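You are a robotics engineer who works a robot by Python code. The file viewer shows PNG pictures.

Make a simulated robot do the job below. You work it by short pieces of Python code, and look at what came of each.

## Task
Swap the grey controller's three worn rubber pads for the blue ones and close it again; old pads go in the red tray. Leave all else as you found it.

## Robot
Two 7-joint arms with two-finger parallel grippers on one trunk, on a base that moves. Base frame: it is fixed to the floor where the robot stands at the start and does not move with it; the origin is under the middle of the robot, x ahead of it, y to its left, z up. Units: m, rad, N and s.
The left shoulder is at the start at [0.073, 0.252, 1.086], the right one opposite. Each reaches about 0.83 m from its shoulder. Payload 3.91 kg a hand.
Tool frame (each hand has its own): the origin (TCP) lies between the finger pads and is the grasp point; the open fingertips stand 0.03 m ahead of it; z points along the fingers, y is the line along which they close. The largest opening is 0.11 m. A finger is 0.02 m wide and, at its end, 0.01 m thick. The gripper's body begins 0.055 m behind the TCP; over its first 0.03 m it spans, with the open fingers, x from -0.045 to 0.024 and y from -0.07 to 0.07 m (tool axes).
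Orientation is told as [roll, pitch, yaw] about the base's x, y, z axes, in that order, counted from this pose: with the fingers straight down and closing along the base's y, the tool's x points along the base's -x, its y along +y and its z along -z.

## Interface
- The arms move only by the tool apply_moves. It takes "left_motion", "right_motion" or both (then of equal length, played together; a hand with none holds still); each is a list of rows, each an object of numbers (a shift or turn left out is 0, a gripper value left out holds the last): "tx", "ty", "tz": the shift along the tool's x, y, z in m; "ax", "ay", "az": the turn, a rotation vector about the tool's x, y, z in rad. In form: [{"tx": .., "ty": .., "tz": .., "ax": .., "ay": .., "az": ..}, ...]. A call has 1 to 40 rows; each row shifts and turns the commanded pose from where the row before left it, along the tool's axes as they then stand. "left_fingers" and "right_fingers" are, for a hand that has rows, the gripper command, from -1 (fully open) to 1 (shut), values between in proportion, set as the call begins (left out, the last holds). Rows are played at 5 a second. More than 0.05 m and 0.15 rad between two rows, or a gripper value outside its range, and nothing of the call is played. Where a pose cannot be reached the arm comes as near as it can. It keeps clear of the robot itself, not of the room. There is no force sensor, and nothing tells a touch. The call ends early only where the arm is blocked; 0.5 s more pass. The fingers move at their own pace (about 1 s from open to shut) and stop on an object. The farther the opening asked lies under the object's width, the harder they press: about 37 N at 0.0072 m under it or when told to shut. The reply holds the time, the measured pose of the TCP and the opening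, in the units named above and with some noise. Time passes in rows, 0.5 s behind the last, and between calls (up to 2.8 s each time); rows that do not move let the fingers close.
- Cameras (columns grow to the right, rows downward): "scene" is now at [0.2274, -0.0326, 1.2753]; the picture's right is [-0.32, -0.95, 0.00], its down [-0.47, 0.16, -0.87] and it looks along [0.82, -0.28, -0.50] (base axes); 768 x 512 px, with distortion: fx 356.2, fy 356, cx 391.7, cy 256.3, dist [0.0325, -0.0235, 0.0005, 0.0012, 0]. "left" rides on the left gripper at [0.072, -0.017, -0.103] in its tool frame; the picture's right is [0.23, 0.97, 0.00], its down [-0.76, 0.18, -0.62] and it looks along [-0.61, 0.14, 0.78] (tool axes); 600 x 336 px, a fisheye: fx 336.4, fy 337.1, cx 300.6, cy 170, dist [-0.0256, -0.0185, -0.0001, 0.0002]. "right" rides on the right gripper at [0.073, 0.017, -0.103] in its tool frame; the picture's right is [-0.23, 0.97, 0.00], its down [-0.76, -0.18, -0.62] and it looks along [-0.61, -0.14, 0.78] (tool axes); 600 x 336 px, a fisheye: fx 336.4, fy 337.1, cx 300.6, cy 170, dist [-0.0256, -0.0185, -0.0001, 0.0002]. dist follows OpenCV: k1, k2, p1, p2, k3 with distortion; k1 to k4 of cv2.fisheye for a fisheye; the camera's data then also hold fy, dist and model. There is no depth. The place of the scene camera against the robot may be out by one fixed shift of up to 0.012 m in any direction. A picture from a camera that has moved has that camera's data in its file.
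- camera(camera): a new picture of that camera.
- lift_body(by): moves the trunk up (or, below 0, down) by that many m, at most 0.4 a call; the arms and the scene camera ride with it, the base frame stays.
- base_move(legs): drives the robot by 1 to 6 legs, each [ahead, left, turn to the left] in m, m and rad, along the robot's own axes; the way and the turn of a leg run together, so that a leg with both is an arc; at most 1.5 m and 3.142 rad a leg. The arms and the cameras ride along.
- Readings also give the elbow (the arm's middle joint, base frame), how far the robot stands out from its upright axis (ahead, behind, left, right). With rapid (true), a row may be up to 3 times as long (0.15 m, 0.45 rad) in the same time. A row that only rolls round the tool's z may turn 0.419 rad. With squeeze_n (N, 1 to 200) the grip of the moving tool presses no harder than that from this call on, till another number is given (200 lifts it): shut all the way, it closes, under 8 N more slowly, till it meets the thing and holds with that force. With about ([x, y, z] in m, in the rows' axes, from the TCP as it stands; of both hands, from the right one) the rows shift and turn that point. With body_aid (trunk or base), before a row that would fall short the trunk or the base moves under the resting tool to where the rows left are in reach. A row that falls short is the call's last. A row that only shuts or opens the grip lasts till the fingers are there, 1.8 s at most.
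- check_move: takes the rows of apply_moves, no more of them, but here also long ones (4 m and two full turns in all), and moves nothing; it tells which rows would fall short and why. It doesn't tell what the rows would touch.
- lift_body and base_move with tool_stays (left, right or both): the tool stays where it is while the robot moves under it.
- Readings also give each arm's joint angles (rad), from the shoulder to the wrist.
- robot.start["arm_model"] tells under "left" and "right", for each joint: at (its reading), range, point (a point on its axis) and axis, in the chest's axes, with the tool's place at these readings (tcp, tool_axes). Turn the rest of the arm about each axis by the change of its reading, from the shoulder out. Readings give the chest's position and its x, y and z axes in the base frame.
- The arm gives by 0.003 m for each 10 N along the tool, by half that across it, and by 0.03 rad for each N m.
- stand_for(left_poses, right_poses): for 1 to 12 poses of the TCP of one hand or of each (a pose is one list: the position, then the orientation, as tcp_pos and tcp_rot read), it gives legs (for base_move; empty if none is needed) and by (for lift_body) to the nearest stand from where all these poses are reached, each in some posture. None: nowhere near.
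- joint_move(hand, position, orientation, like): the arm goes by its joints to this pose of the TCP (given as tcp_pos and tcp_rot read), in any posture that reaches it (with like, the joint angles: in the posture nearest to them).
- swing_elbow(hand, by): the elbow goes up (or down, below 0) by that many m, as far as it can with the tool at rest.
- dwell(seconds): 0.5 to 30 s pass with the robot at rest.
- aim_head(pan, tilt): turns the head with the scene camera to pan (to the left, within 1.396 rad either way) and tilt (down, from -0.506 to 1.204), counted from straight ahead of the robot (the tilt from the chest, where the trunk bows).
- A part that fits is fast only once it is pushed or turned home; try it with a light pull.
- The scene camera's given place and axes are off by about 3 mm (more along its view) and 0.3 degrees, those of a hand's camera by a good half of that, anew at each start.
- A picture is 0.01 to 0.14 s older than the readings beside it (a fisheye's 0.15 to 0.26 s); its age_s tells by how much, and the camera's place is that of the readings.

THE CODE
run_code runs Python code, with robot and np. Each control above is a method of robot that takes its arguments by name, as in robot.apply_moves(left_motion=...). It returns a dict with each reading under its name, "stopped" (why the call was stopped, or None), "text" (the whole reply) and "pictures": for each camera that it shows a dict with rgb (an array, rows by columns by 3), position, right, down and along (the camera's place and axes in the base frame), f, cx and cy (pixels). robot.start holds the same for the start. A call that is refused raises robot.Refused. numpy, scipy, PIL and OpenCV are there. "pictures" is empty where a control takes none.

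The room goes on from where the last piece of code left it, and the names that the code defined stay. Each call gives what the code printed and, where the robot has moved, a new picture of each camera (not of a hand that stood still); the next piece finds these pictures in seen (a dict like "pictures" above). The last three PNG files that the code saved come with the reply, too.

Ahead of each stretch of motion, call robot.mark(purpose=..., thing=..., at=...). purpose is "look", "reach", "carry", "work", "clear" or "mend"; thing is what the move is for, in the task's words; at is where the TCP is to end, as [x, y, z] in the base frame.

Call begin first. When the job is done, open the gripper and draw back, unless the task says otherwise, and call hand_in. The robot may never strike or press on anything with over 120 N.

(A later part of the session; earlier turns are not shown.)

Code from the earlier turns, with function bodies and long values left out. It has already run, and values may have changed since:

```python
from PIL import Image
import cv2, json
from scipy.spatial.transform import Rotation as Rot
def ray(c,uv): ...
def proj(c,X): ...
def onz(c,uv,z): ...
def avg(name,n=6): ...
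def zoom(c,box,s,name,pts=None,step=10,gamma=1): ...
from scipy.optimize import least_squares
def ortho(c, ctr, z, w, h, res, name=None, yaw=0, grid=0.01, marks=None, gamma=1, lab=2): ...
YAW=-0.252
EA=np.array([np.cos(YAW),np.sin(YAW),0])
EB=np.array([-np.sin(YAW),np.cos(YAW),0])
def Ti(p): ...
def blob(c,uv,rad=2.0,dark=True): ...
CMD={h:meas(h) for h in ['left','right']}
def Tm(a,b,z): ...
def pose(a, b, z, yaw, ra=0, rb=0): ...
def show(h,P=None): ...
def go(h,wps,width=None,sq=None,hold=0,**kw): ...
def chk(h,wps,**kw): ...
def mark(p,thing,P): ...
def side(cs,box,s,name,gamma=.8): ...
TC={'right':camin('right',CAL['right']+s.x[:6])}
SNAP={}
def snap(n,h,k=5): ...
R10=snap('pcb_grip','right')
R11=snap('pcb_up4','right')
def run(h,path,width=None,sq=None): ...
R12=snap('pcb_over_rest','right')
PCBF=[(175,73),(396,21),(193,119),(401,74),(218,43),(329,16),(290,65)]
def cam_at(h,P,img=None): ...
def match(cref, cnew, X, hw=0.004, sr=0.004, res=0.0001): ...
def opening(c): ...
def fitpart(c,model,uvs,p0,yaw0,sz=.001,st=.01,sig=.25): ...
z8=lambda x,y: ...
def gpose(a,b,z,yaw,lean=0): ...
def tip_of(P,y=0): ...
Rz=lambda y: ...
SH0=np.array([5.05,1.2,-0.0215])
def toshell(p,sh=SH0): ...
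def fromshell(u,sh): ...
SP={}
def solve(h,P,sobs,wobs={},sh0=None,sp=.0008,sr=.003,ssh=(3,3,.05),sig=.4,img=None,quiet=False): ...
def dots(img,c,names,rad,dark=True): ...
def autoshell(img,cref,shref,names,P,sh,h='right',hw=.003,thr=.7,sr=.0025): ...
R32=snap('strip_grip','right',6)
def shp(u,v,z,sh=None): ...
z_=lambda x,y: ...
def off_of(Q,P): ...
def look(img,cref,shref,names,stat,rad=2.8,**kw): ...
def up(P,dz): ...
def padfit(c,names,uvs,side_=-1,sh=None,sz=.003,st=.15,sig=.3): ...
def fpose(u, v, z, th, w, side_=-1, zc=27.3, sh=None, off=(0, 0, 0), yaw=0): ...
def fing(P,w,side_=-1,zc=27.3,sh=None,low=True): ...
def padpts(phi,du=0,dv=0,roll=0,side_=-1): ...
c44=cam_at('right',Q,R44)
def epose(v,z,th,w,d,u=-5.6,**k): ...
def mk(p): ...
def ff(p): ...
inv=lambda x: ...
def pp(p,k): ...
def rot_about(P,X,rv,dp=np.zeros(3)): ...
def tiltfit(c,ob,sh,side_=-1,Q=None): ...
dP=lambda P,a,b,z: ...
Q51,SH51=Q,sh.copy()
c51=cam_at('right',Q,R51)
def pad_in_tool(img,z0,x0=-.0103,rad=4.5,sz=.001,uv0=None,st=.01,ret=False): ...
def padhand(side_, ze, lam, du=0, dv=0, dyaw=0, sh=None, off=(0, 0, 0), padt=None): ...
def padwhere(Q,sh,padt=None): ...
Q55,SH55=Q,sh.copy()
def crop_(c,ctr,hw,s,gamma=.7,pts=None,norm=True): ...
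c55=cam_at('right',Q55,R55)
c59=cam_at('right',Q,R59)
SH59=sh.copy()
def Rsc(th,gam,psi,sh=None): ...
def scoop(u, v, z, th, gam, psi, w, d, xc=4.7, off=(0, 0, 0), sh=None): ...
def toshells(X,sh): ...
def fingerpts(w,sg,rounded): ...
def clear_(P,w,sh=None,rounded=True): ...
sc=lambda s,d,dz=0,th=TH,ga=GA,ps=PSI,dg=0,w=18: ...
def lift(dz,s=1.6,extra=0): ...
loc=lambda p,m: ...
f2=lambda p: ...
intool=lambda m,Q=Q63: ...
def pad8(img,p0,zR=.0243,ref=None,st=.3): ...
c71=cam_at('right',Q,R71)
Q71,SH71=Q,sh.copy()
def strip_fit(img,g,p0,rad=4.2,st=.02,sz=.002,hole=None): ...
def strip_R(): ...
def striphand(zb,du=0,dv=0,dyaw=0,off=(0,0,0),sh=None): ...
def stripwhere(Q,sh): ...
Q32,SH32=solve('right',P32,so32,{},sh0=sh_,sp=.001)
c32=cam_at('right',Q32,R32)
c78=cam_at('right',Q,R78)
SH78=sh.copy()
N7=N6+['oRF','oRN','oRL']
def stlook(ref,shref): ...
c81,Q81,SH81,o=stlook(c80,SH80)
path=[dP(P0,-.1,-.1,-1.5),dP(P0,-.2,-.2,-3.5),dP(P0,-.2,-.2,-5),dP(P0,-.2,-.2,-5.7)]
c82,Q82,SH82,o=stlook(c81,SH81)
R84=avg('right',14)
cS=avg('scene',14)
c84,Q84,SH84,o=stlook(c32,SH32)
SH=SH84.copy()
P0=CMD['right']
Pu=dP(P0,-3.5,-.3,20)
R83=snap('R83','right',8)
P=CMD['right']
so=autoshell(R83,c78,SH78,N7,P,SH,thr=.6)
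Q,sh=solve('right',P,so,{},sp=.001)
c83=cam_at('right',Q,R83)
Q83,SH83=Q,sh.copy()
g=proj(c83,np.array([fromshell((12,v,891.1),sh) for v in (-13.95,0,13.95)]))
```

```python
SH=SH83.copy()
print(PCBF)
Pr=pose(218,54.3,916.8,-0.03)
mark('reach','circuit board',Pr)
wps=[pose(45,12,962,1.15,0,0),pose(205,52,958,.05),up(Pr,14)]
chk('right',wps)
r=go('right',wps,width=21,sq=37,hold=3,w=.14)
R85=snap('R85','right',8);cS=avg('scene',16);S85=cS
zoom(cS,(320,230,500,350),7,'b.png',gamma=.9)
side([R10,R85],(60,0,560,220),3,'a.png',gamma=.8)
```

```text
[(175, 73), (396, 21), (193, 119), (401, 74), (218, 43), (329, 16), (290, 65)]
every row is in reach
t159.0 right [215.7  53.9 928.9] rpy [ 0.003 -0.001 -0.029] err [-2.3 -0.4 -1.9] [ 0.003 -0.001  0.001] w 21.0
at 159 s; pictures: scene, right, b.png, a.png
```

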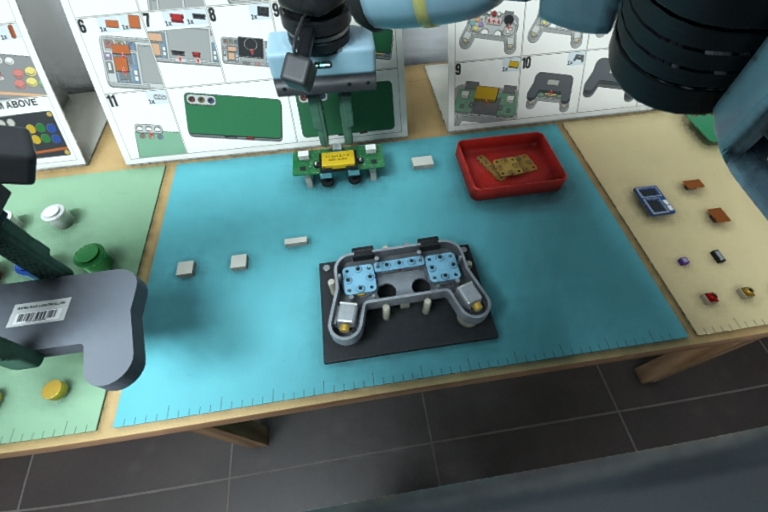

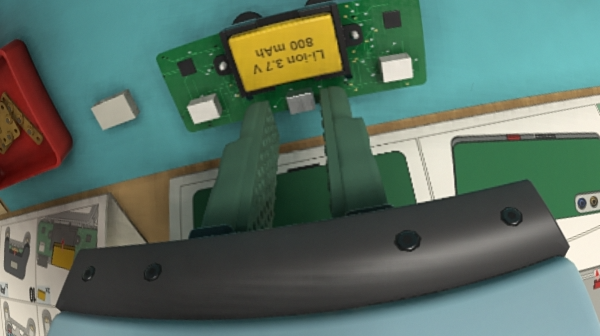

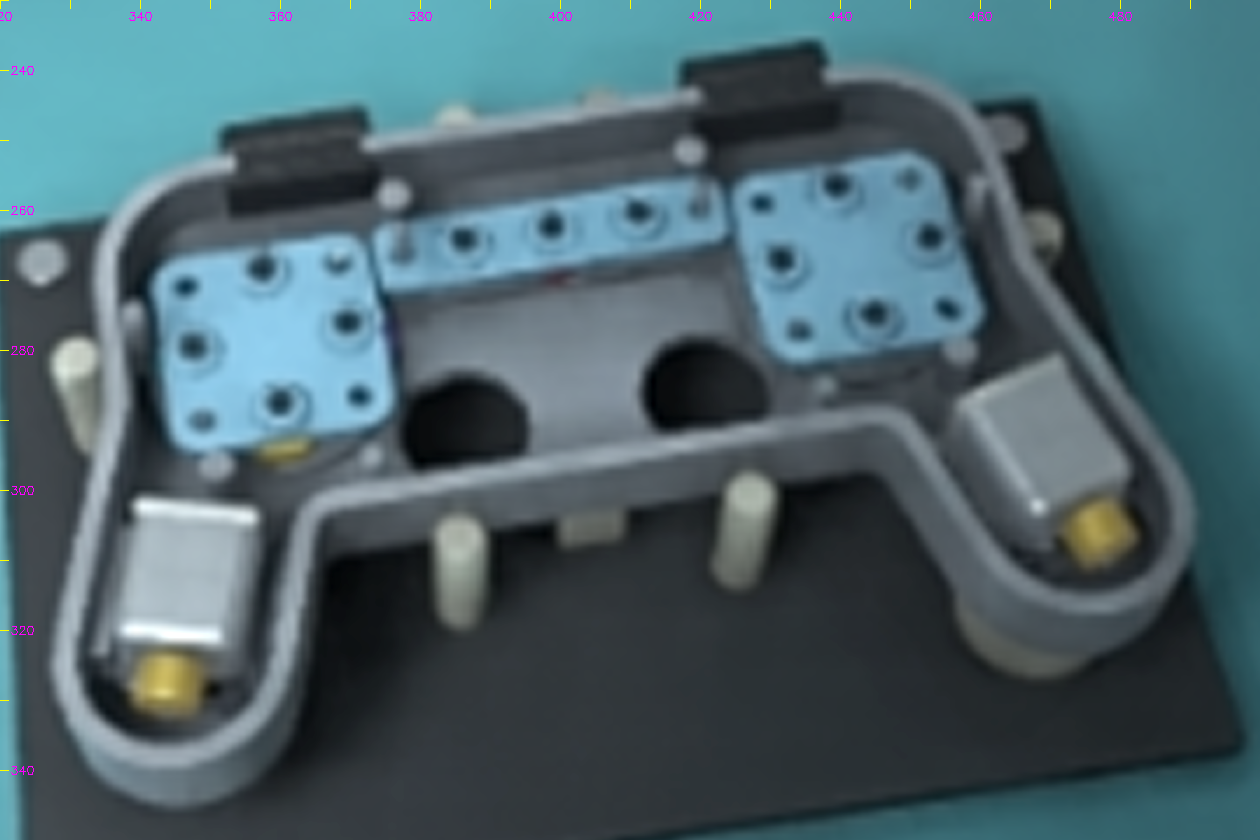

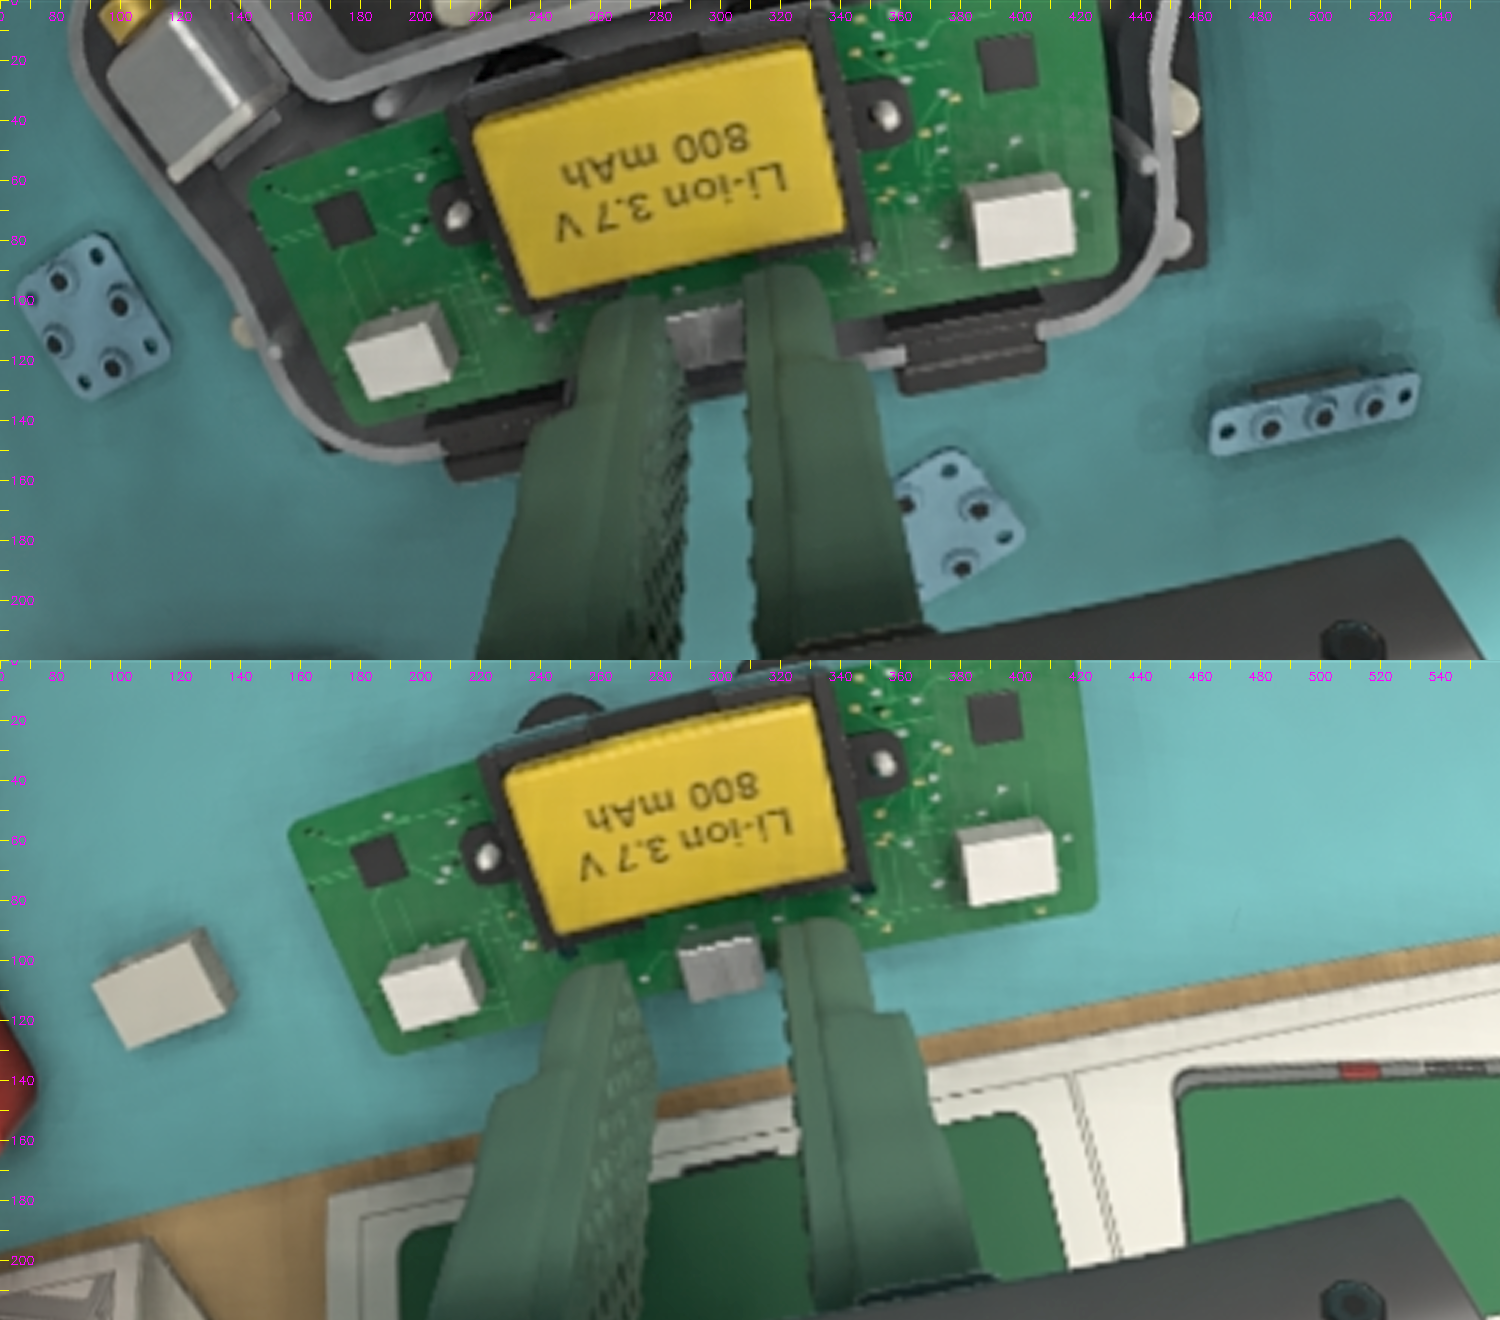

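```python
t=TC['right']
def backproj(uv,z):
    d=ray(t,uv) if 'ray' in globals() else None
    d=np.ravel(d);return t['position']+d*(z-t['position'][2])/d[2]
FP=[((175,73),.0296),((396,21),.0296),((177.5,57),.0303),((198,77),.0303),((375,81),.0303),((398.5,47),.0303),((421,64.5),.0303),((355.5,56),.0305),((357,97),.0305),((372,40),.0305),((412,90.5),.0305),((228,101),.0305),((165,78),.0306)]
XP=np.array([backproj(u,z) for u,z in FP])
def pcb_rel(img,p0,thr=.7,hw=.004,sr=.003,st=.02):
    # pose of the board in the tool, as a change from the reference grip R10
    c0=dict(t);c0['rgb']=R10['rgb'];p=np.array(p0,float)
    for it in range(2):
        Rr=Rot.from_rotvec(p[3:]).as_matrix();c1=dict(t);c1['rgb']=img['rgb'];ctr=XP.mean(0)*np.array([0,0,1])
        c1['position']=Rr.T@(t['position']-p[:3]-ctr)+ctr
        for k in('right','down','along'): c1[k]=Rr.T@t[k]
        ms=[match(c0,c1,X_,hw,sr if it==0 else .001) for X_ in XP];ok=np.array([m[1]>thr for m in ms]);uv=np.array([m[0] for m in ms])[ok]
        f=lambda q:np.r_[((proj(t,ctr+q[:3]+Rot.from_rotvec(q[3:]).apply(XP[ok]-ctr))-uv)/.2).ravel(),q[3:5]/st]
        s=least_squares(f,p,x_scale=.001,loss='soft_l1');p=s.x
    print('board vs ref grip',(p[:3]*1000).round(2),p[3:].round(4),'n',ok.sum(),'res',(np.abs(s.fun[:-2]).max()*.2).round(2));return p
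pb=pcb_rel(R85,[0,.0015,.013,0,0,0])
for n in ('pcb_over_rest','pcb_on_rest','pcb_released'): pcb_rel(SNAP[n]['c'],[0,0,0,0,0,0])
```

```text
board vs ref grip [-2.38  1.07 12.65] [0.0106 0.0167 0.002 ] n 12 res 0.49
board vs ref grip [-0.03  0.01  0.13] [0.0028 0.0045 0.0011] n 12 res 0.35
board vs ref grip [-0.01  0.02  0.11] [0.0025 0.0053 0.0012] n 12 res 0.34
board vs ref grip [-0.03 -0.12 -1.17] [0.0015 0.0062 0.0012] n 12 res 0.42
at 159 s; pictures: none, as the robot has not moved
```

```python
P0=CMD['right'];Pg=(P0[0]+P0[1]@np.array([-.0016,.0008,.0122]),P0[1]);print(show('right',Pg))
r=go('right',[Pg],v=.005,hold=3)
R86=snap('R86','right',6);pb=pcb_rel(R86,[0,0,0,0,0,0])
side([R10,R86],(160,0,440,150),4,'a.png',gamma=.8)
```

```text
right [219.6  55.1 918.6] rpy [ 0.    0.   -0.03]
t160.5 right [216.8  54.2 917.7] rpy [ 0.003 -0.001 -0.029] err [-2.8 -0.9 -0.9] [ 0.003 -0.001  0.001] w 21.0
board vs ref grip [-0.61 -0.79  1.06] [0.0077 0.0126 0.0015] n 12 res 0.25
at 161 s; pictures: scene, right, a.png
```

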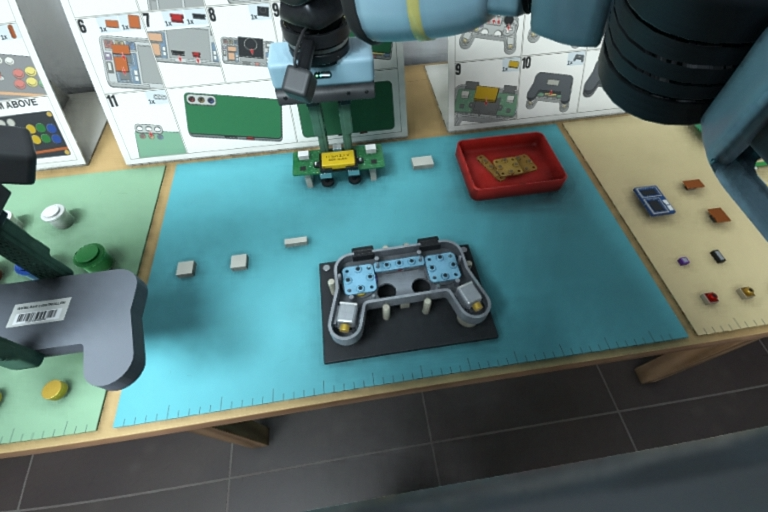

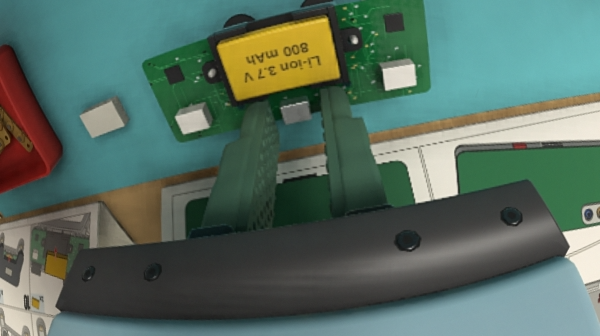

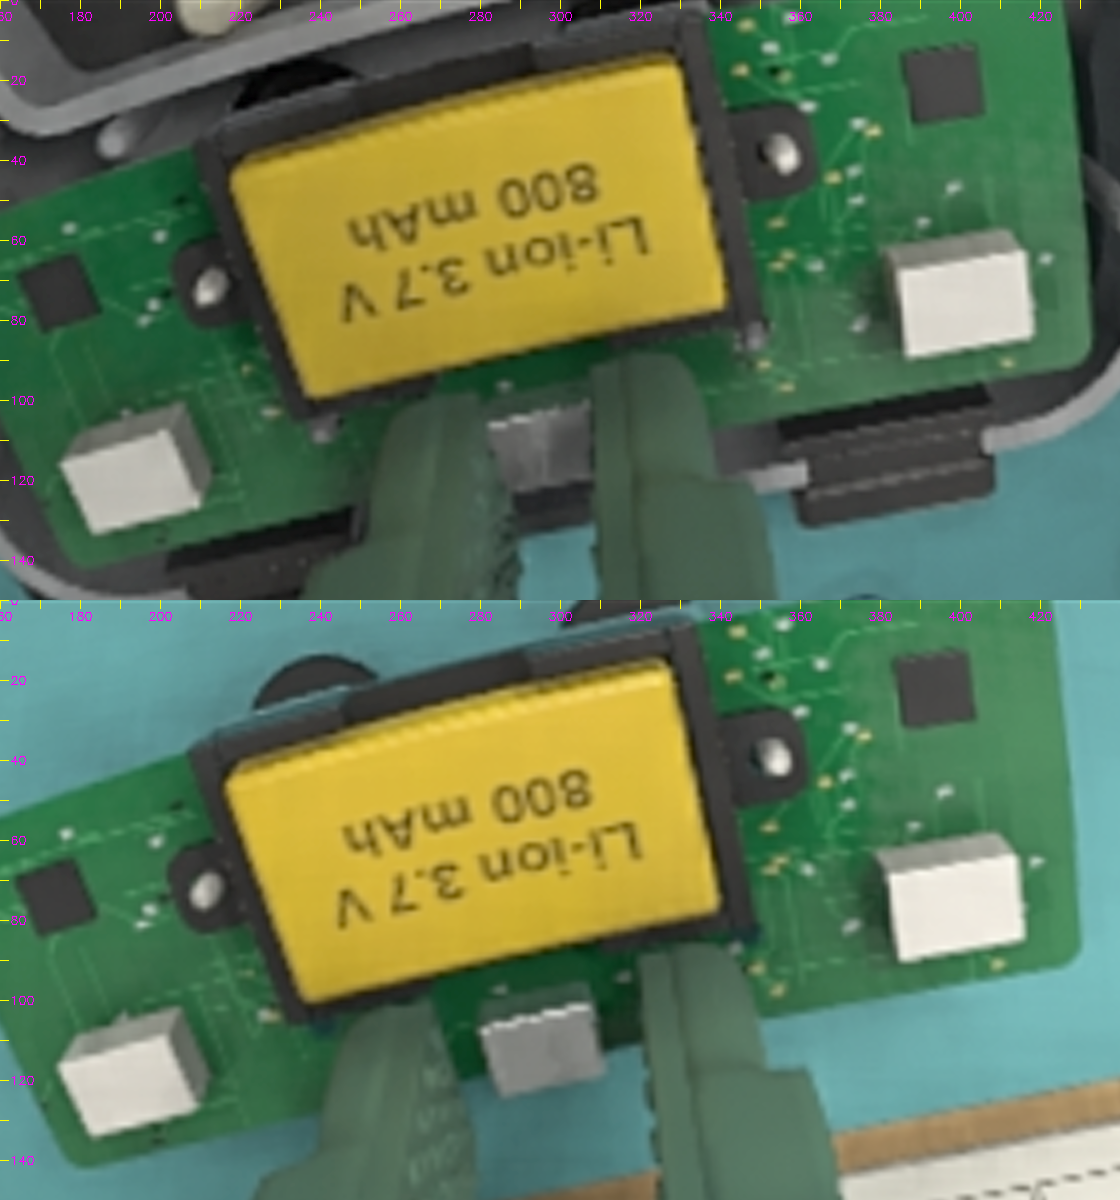

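```python
P0=CMD['right'];Pg=(P0[0]+P0[1]@np.array([-.0003,-.0004,.001]),P0[1])
r=go('right',[Pg])
r=go('right',[],width=0,sq=37,hold=2)
R87=snap('R87','right',6);pb=pcb_rel(R87,[0,0,0,0,0,0])
if 9.5<r['right_grip_width']*1000<12 and abs(pb[2])<.001:
    Pu=up(CMD['right'],8);mark('carry','circuit board',Pu)
    r=go('right',[Pu],v=.004,hold=2)
    R88=snap('R88','right',8);pb=pcb_rel(R88,pb)
    side([R10,R88],(160,0,440,150),4,'a.png',gamma=.8)
    cS=avg('scene',8);zoom(cS,(280,110,400,200),8,'b.png')
```

```text
t161.0 right [218.2  55.4 916.2] rpy [ 0.003 -0.001 -0.029] err [-1.7  0.8 -1.4] [ 0.003 -0.001  0.001] w 21.0
t161.8 right [218.3  55.5 916.3] rpy [ 0.003  0.001 -0.029] err [-1.6  0.8 -1.3] [0.003 0.001 0.001] w 10.6
board vs ref grip [ 0.43  0.03 -0.01] [ 0.007   0.012  -0.0019] n 12 res 0.35
t162.9 right [218.1  55.1 924.1] rpy [ 0.003 -0.001 -0.029] err [-1.8  0.5 -1.5] [ 0.003 -0.001  0.001] w 10.6
board vs ref grip [ 0.43  0.03 -0.03] [ 0.0078  0.0114 -0.0016] n 12 res 0.35
at 163 s; pictures: scene, right, a.png, b.png
```

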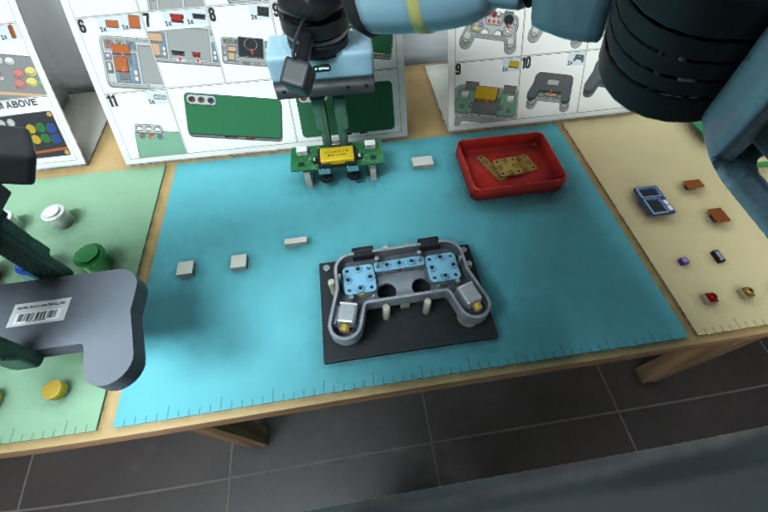

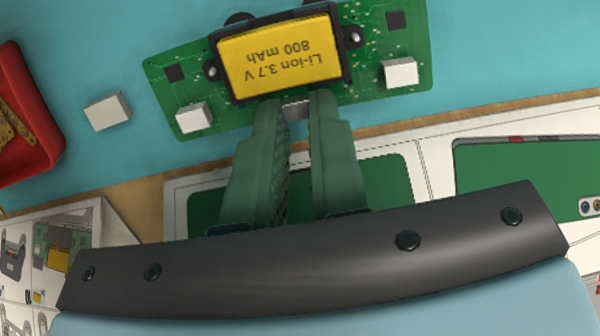

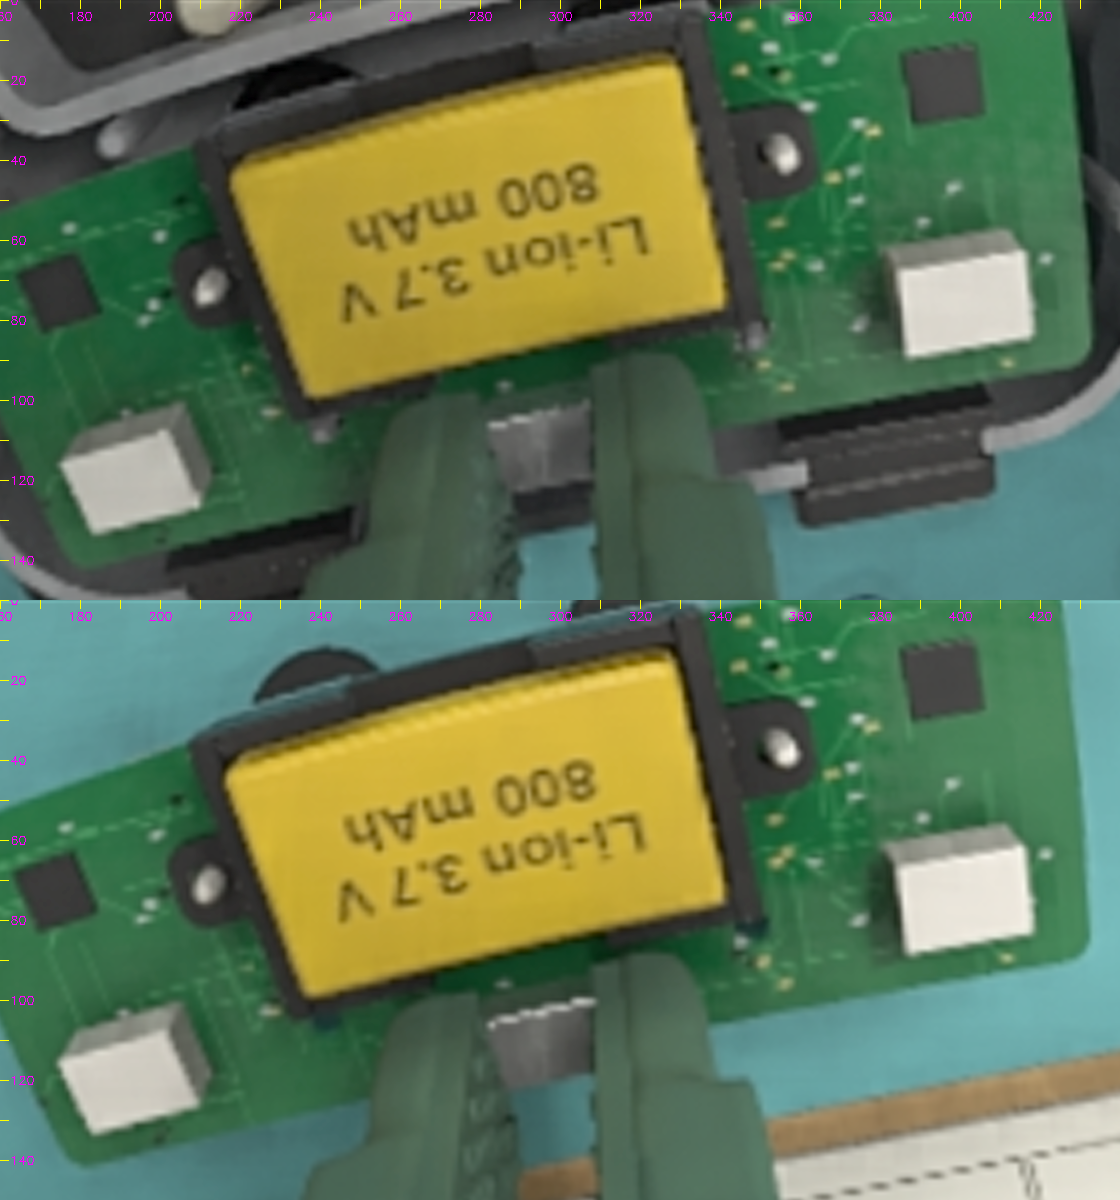

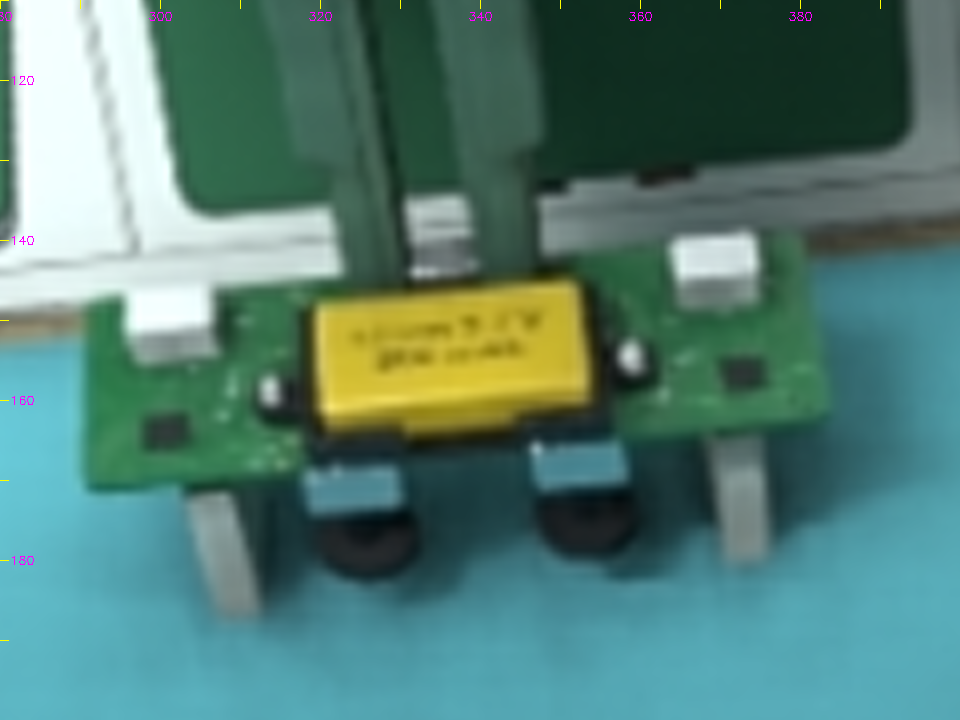

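```python
print([ (n,np.round(Ti(globals()[n]['position'])*1000,1).tolist()) for n in ('R9','R10','R11','R12','R13')])
Image.fromarray(np.vstack([np.array(Image.fromarray((255*(x['rgb'][:200]/255.)**.75).astype(np.uint8)).resize((1500,500),Image.BICUBIC)) for x in (R10,R11,R12)])).save('a.png')
```

```text
[('R9', [-46.5, 20.2, 1028.3]), ('R10', [-46.4, 20.2, 1028.4]), ('R11', [-46.4, 20.7, 1031.1]), ('R12', [146.8, 74.8, 1027.1]), ('R13', [147.0, 74.6, 1020.0])]
at 163 s; pictures: a.png
```

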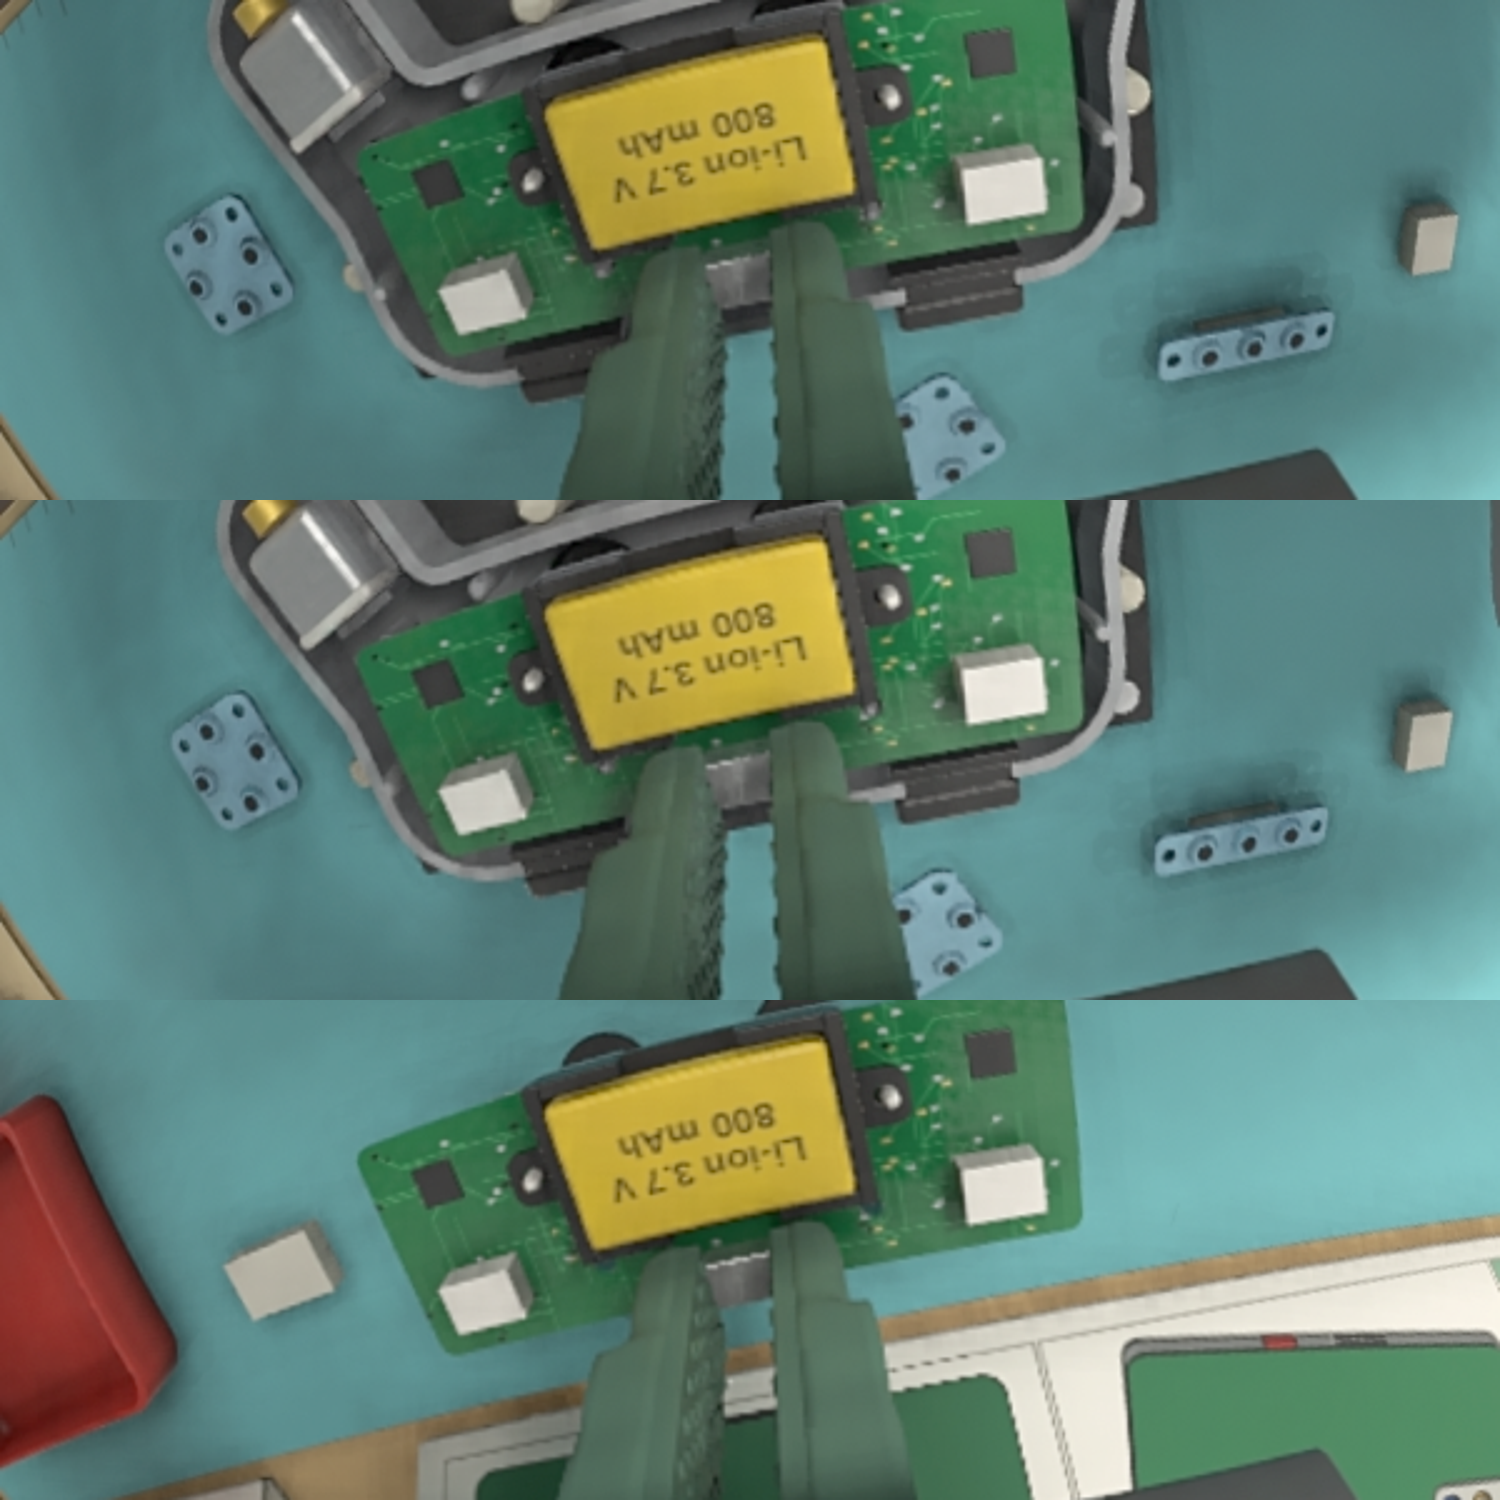

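```python
def trimatch(u,v,zs,views,hw=.003):
    # best height of a small patch at shell (u,v) as seen in views[0]
    c0,s0=views[0];best=[]
    uv=(u,v)
    for z in zs:
        X0=onz(c0,uv,z/1000);U=toshell(X0,s0);a=ortho(c0,X0,X0[2],2*hw,2*hw,.0001,None,YAW+s0[2],grid=0).astype(np.float32)
        sc_=[cv2.matchTemplate(ortho(c,fromshell(U,s),X0[2],2*hw,2*hw,.0001,None,YAW+s[2],grid=0).astype(np.float32),a,cv2.TM_CCOEFF_NORMED)[0,0] for c,s in views[1:]]
        best.append((np.mean(sc_),U))
    m=max(best,key=lambda x:x[0]);return m[1].round(2),round(float(m[0]),2)
V_=[(c55,SH55),(c51,SH51),(c71,SH71),(c44,np.array([5.037,-.069,.008]))]
zs=np.arange(888,903,.25)
for uv_ in [(244.5,71.5),(274.5,57.5),(302,56)]: print(uv_,trimatch(*uv_,zs,V_))
V2=[(c71,SH71),(c55,SH55),(c59,SH59)]
for uv_ in [(298,55),(335,54.5),(279,62)]: print(uv_,trimatch(*uv_,zs,V2))
```

```text
(244.5, 71.5) (array([-28.57, -68.96, 899.25]), 0.77)
(274.5, 57.5) (array([-32.84, -53.28, 899.  ]), 0.87)
(302, 56) (array([-30.02, -42.4 , 894.25]), 0.89)
(298, 55) (array([-34.38,  51.81, 902.  ]), 0.94)
(335, 54.5) (array([-29.43,  67.73, 899.75]), 0.89)
(279, 62) (array([-31.13,  43.83, 894.5 ]), 0.97)
at 163 s; pictures: none, as the robot has not moved
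```

```python
def addpt(n,c,s,uv,z): SP[n]=tuple(toshell(onz(c,uv,z/1000),s))
addpt('mR1',c55,SH55,(244.5,71.5),899.3);addpt('mR2',c55,SH55,(274.5,57.5),899.3);addpt('wR',c55,SH55,(302,56),894.7)
addpt('mL1',c71,SH71,(335,54.5),899.5);addpt('mL2',c71,SH71,(298,55),899.5);addpt('wL',c71,SH71,(279,62),894.7)
SP.update(bLo=(33,49.5,893.6),bLi=(33,25.5,893.6),bRo=(33,-49.5,893.6),sideL=(-2,71.5,894.7),cornL=(24,65,894.7),cornR=(24,-65,894.7))
P10=SNAP['pcb_grip']['cmd']
N8=['mR1','mR2','wR','fpinR','spinL','bLo','bLi','rimLL','rimLR']
so10=autoshell(R10,c55,SH55,N8,P10,np.array(SH0),thr=.6)
Q10,SH10=solve('right',P10,so10,{},sh0=np.array(SH0),sp=.001);c10=cam_at('right',Q10,R10)
print('hand in shell',toshell(Q10[0],SH10).round(2))
for uv_ in [(241,106.3),(348,82.8)]: print(toshell(onz(c10,uv_,.894),SH10).round(2))
zoom(R10,(60,0,480,170),4,'a.png',gamma=.7,pts=proj(c10,np.array([fromshell(SP[k],SH10) for k in N8+['spinR','postR','postL','bRo']])),step=20)
```

```text
hand right [ 25.    0.7 924.2] rpy [-0.002 -0.    -0.03 ] off [-0.03  0.01 -0.11] [-0.0018 -0.0004  0.    ] shell [ 5.33   1.07  -0.035] 
   mR1 0.4 mR2 0.4 wR 0.4 fpinR 2.0 spinL 0.5 bLo 0.1 bLi 0.4 rimLL 0.2 rimLR 0.2
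hand in shell [ 19.64   0.33 924.19]
[ 12.43 -24.06 894.  ]
[ 11.72  24.14 894.  ]
at 163 s; pictures: a.png
```

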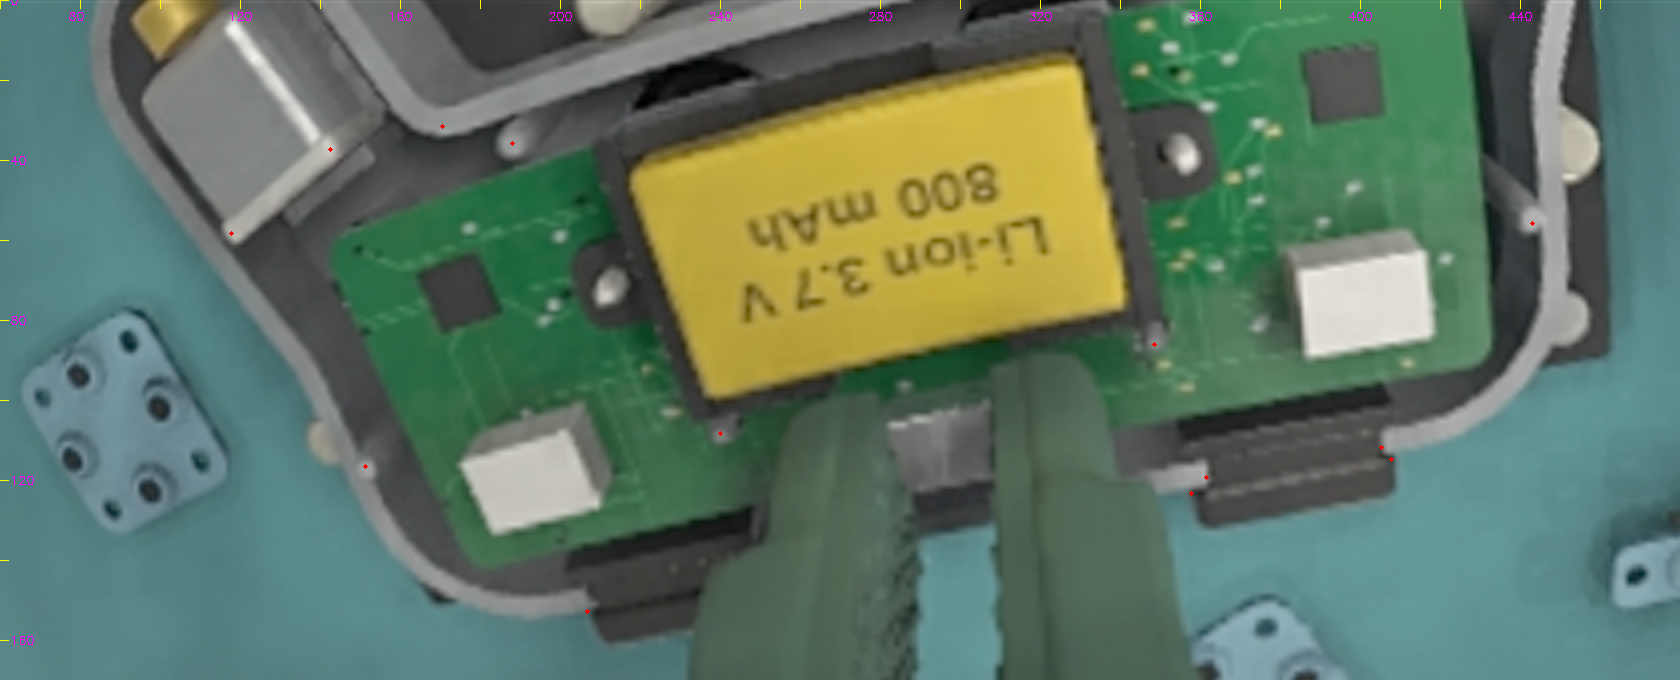

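```python
def rel_of(Q,sh): return toshell(Q[0],sh),Rot.from_euler('z',-(YAW+sh[2])).as_matrix()@Q[1]
p10,Rr10=rel_of(Q10,SH10);Rr10=Rot.from_euler('z',-.003).as_matrix()@Rr10
def boardhand(dz,pb,off=(0,0,0),sh=None):
    sh=SH if sh is None else sh
    R=Rot.from_euler('z',YAW+sh[2]).as_matrix()@Rr10;p=Tm(*(shp(p10[0]-.05,p10[1],p10[2]+dz,sh)-np.array(off)))
    ctr=np.array([0,0,.0303]);X=p+R@ctr;R2=R@Rot.from_rotvec(pb[3:]*np.array([.75,.75,1])).as_matrix().T
    return X-R2@(ctr+pb[:3]),R2
def boarderr(Q,sh,pb):
    T=boardhand(0,pb,sh=sh);ctr=np.array([.008,0,.0303]);d=(Q[0]+Q[1]@ctr)-(T[0]+T[1]@ctr);e=Rot.from_matrix(Q[1]@T[1].T).as_rotvec()
    out=np.array([d@EA,d@EB,d[2]])*1000;print('board vs seat',out.round(2),np.round([e@EA,e@EB,e[2]],4));return out,e
PB=pb.copy();SH=np.array([5.2,1.0,.014])
Ph=boardhand(40,PB,off=(-.3,0,-.5));print(show('right',Ph))
mark('carry','circuit board',boardhand(0,PB))
r=go('right',[dP(CMD['right'],-4,0,42),up(Ph,5),Ph],v=.02,hold=3,blend=.025)
R89=snap('R89','right',8);pb=pcb_rel(R89,PB)
N9=['mR1','mR2','wR','fpinR','supFR','spinL','sideL','mL1','supFL','oRN','oRR','cornL']
P=CMD['right'];so=autoshell(R89,c59,SH59,N9,P,SH,thr=.7);Q,sh=solve('right',P,so,{},sp=.001);c89=cam_at('right',Q,R89);Q89,SH89=Q,sh.copy();boarderr(Q,sh,PB)
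zoom(R89,(60,0,480,170),4,'a.png',gamma=.7,pts=proj(c89,np.array([fromshell(SP[k],sh) for k in N9])),step=20)
cS=avg('scene',8);zoom(cS,(320,200,500,350),6,'b.png',gamma=.9)
```

```text
right [ 25.3   1.4 964.7] rpy [ 0.004 -0.009  0.015]
t166.4 right [ 23.9   1.3 964.6] rpy [ 0.007 -0.006  0.017] err [-1.3 -0.1 -0.1] [0.003 0.003 0.002] w 10.6
board vs ref grip [ 0.41  0.   -0.02] [ 0.0063  0.0112 -0.0011] n 12 res 0.56
hand right [ 25.1   1.6 965.7] rpy [ 0.005 -0.009  0.015] off [-0.16  0.2   1.02] [0.001  0.0002 0.    ] shell [ 6.601 -0.763 -0.   ] 
   mR1 0.2 mR2 0.6 wR 0.1 fpinR 0.8 supFR 0.3 sideL 0.2
board vs seat [-1.27  2.16 41.52] [0.001  0.0002 0.0142]
at 166 s; pictures: scene, right, a.png, b.png
```

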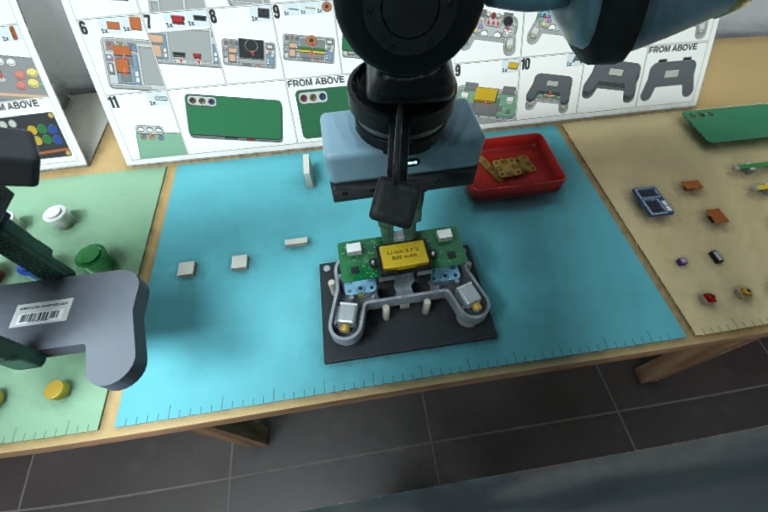

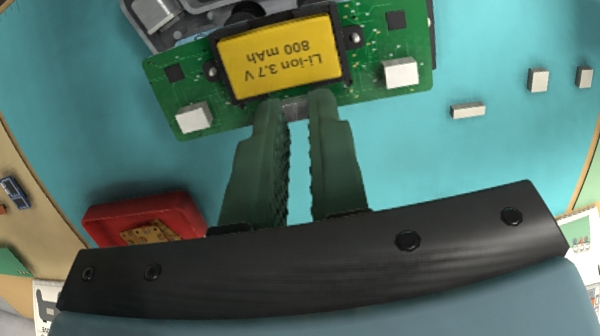

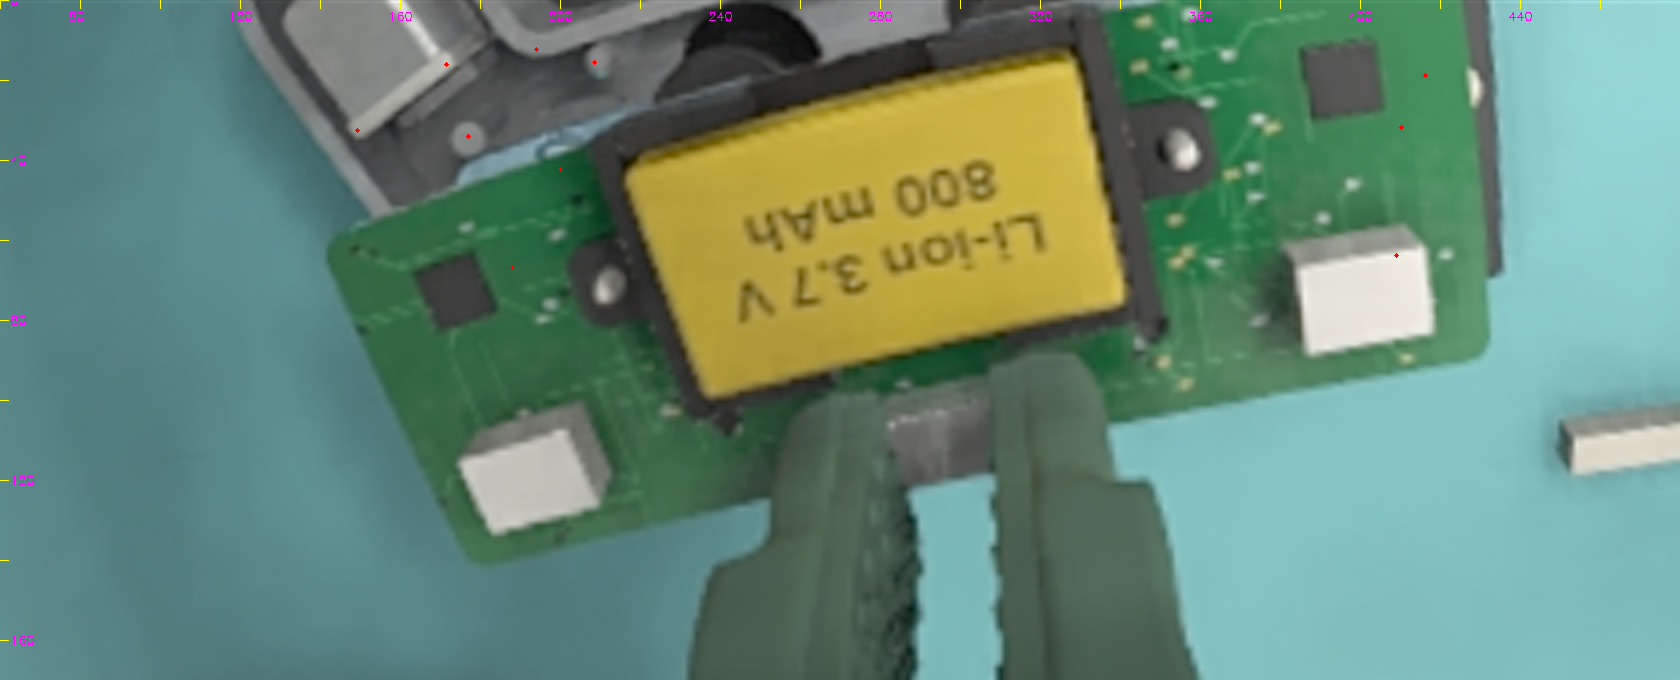

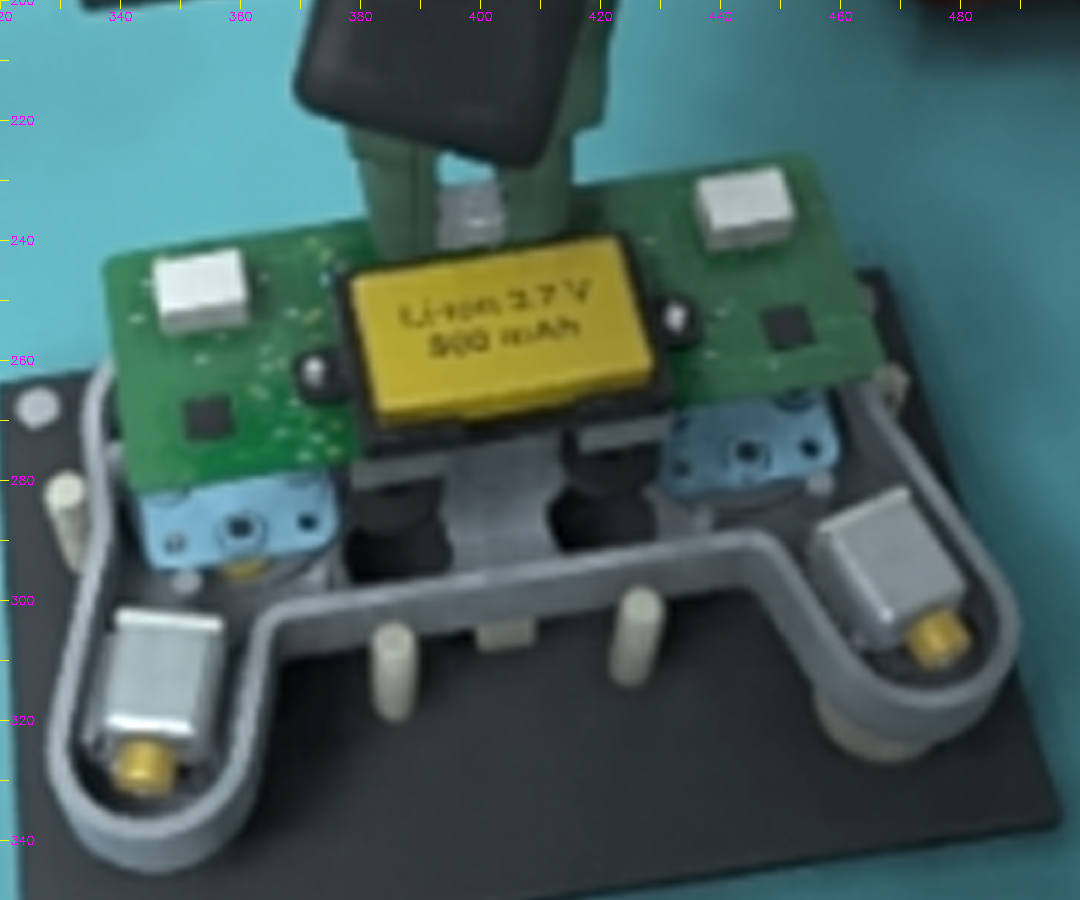

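```python
N9=['mR1','mR2','wR','fpinR','supFR','shRf']
SP['shRf']=(-24.5,-19,880)
def bdlook(ref,shref,names,img=None,ssh=(2,2,.004),thr=.7):
    img=avg('right',10) if img is None else img
    P=CMD['right'];so=autoshell(img,ref,shref,names,P,SH,thr=thr);Q,sh=solve('right',P,so,{},sp=.0008,sr=.002,ssh=ssh);c=cam_at('right',Q,img);e=boarderr(Q,sh,PB)
    return c,Q,sh,e
for ref,s_ in ((c59,SH59),(c55,SH55)): c89,Q89,SH89,e=bdlook(ref,s_,N9,R89)
c89,Q89,SH89,e=bdlook(c10,SH10,['mR1','mR2','wR','fpinR'],R89)
# stick cap against its hole, seen from above
ims=[ortho(c89,fromshell((-15.6,-18.3,0),SH89),z,0.03,0.03,0.00005,None,yaw=YAW+SH89[2],grid=0.005,gamma=.45,lab=1) for z in (.880,.905)]
Image.fromarray(np.hstack(ims)).save('a.png')
```

```text
hand right [ 25.1   1.6 964.5] rpy [ 0.004 -0.009  0.015] off [-0.12  0.17 -0.14] [0.0001 0.     0.0007] shell [ 5.927 -0.057  0.011] 
   mR1 0.1 mR2 0.6 wR 0.3 fpinR 1.1 supFR 0.6
board vs seat [-0.54  1.26 40.36] [0.0001 0.     0.0036]
hand right [ 25.2   1.6 964.7] rpy [ 0.004 -0.009  0.015] off [-0.09  0.19  0.03] [-0.      0.0001  0.0007] shell [ 5.787 -0.176  0.011] 
   mR1 0.3 mR2 0.4 wR 0.4 fpinR 2.2 supFR 0.2
board vs seat [-0.39  1.39 40.53] [-0.      0.0001  0.0038]
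hand right [ 25.2   1.5 964.2] rpy [ 0.004 -0.009  0.015] off [-0.1   0.14 -0.41] [ 0.0002 -0.      0.0006] shell [5.794 0.095 0.011] 
   mR1 0.7 mR2 0.2 wR 0.2 fpinR 0.7
board vs seat [-0.39  1.08 40.09] [ 0.0002 -0.      0.0033]
at 166 s; pictures: a.png
```

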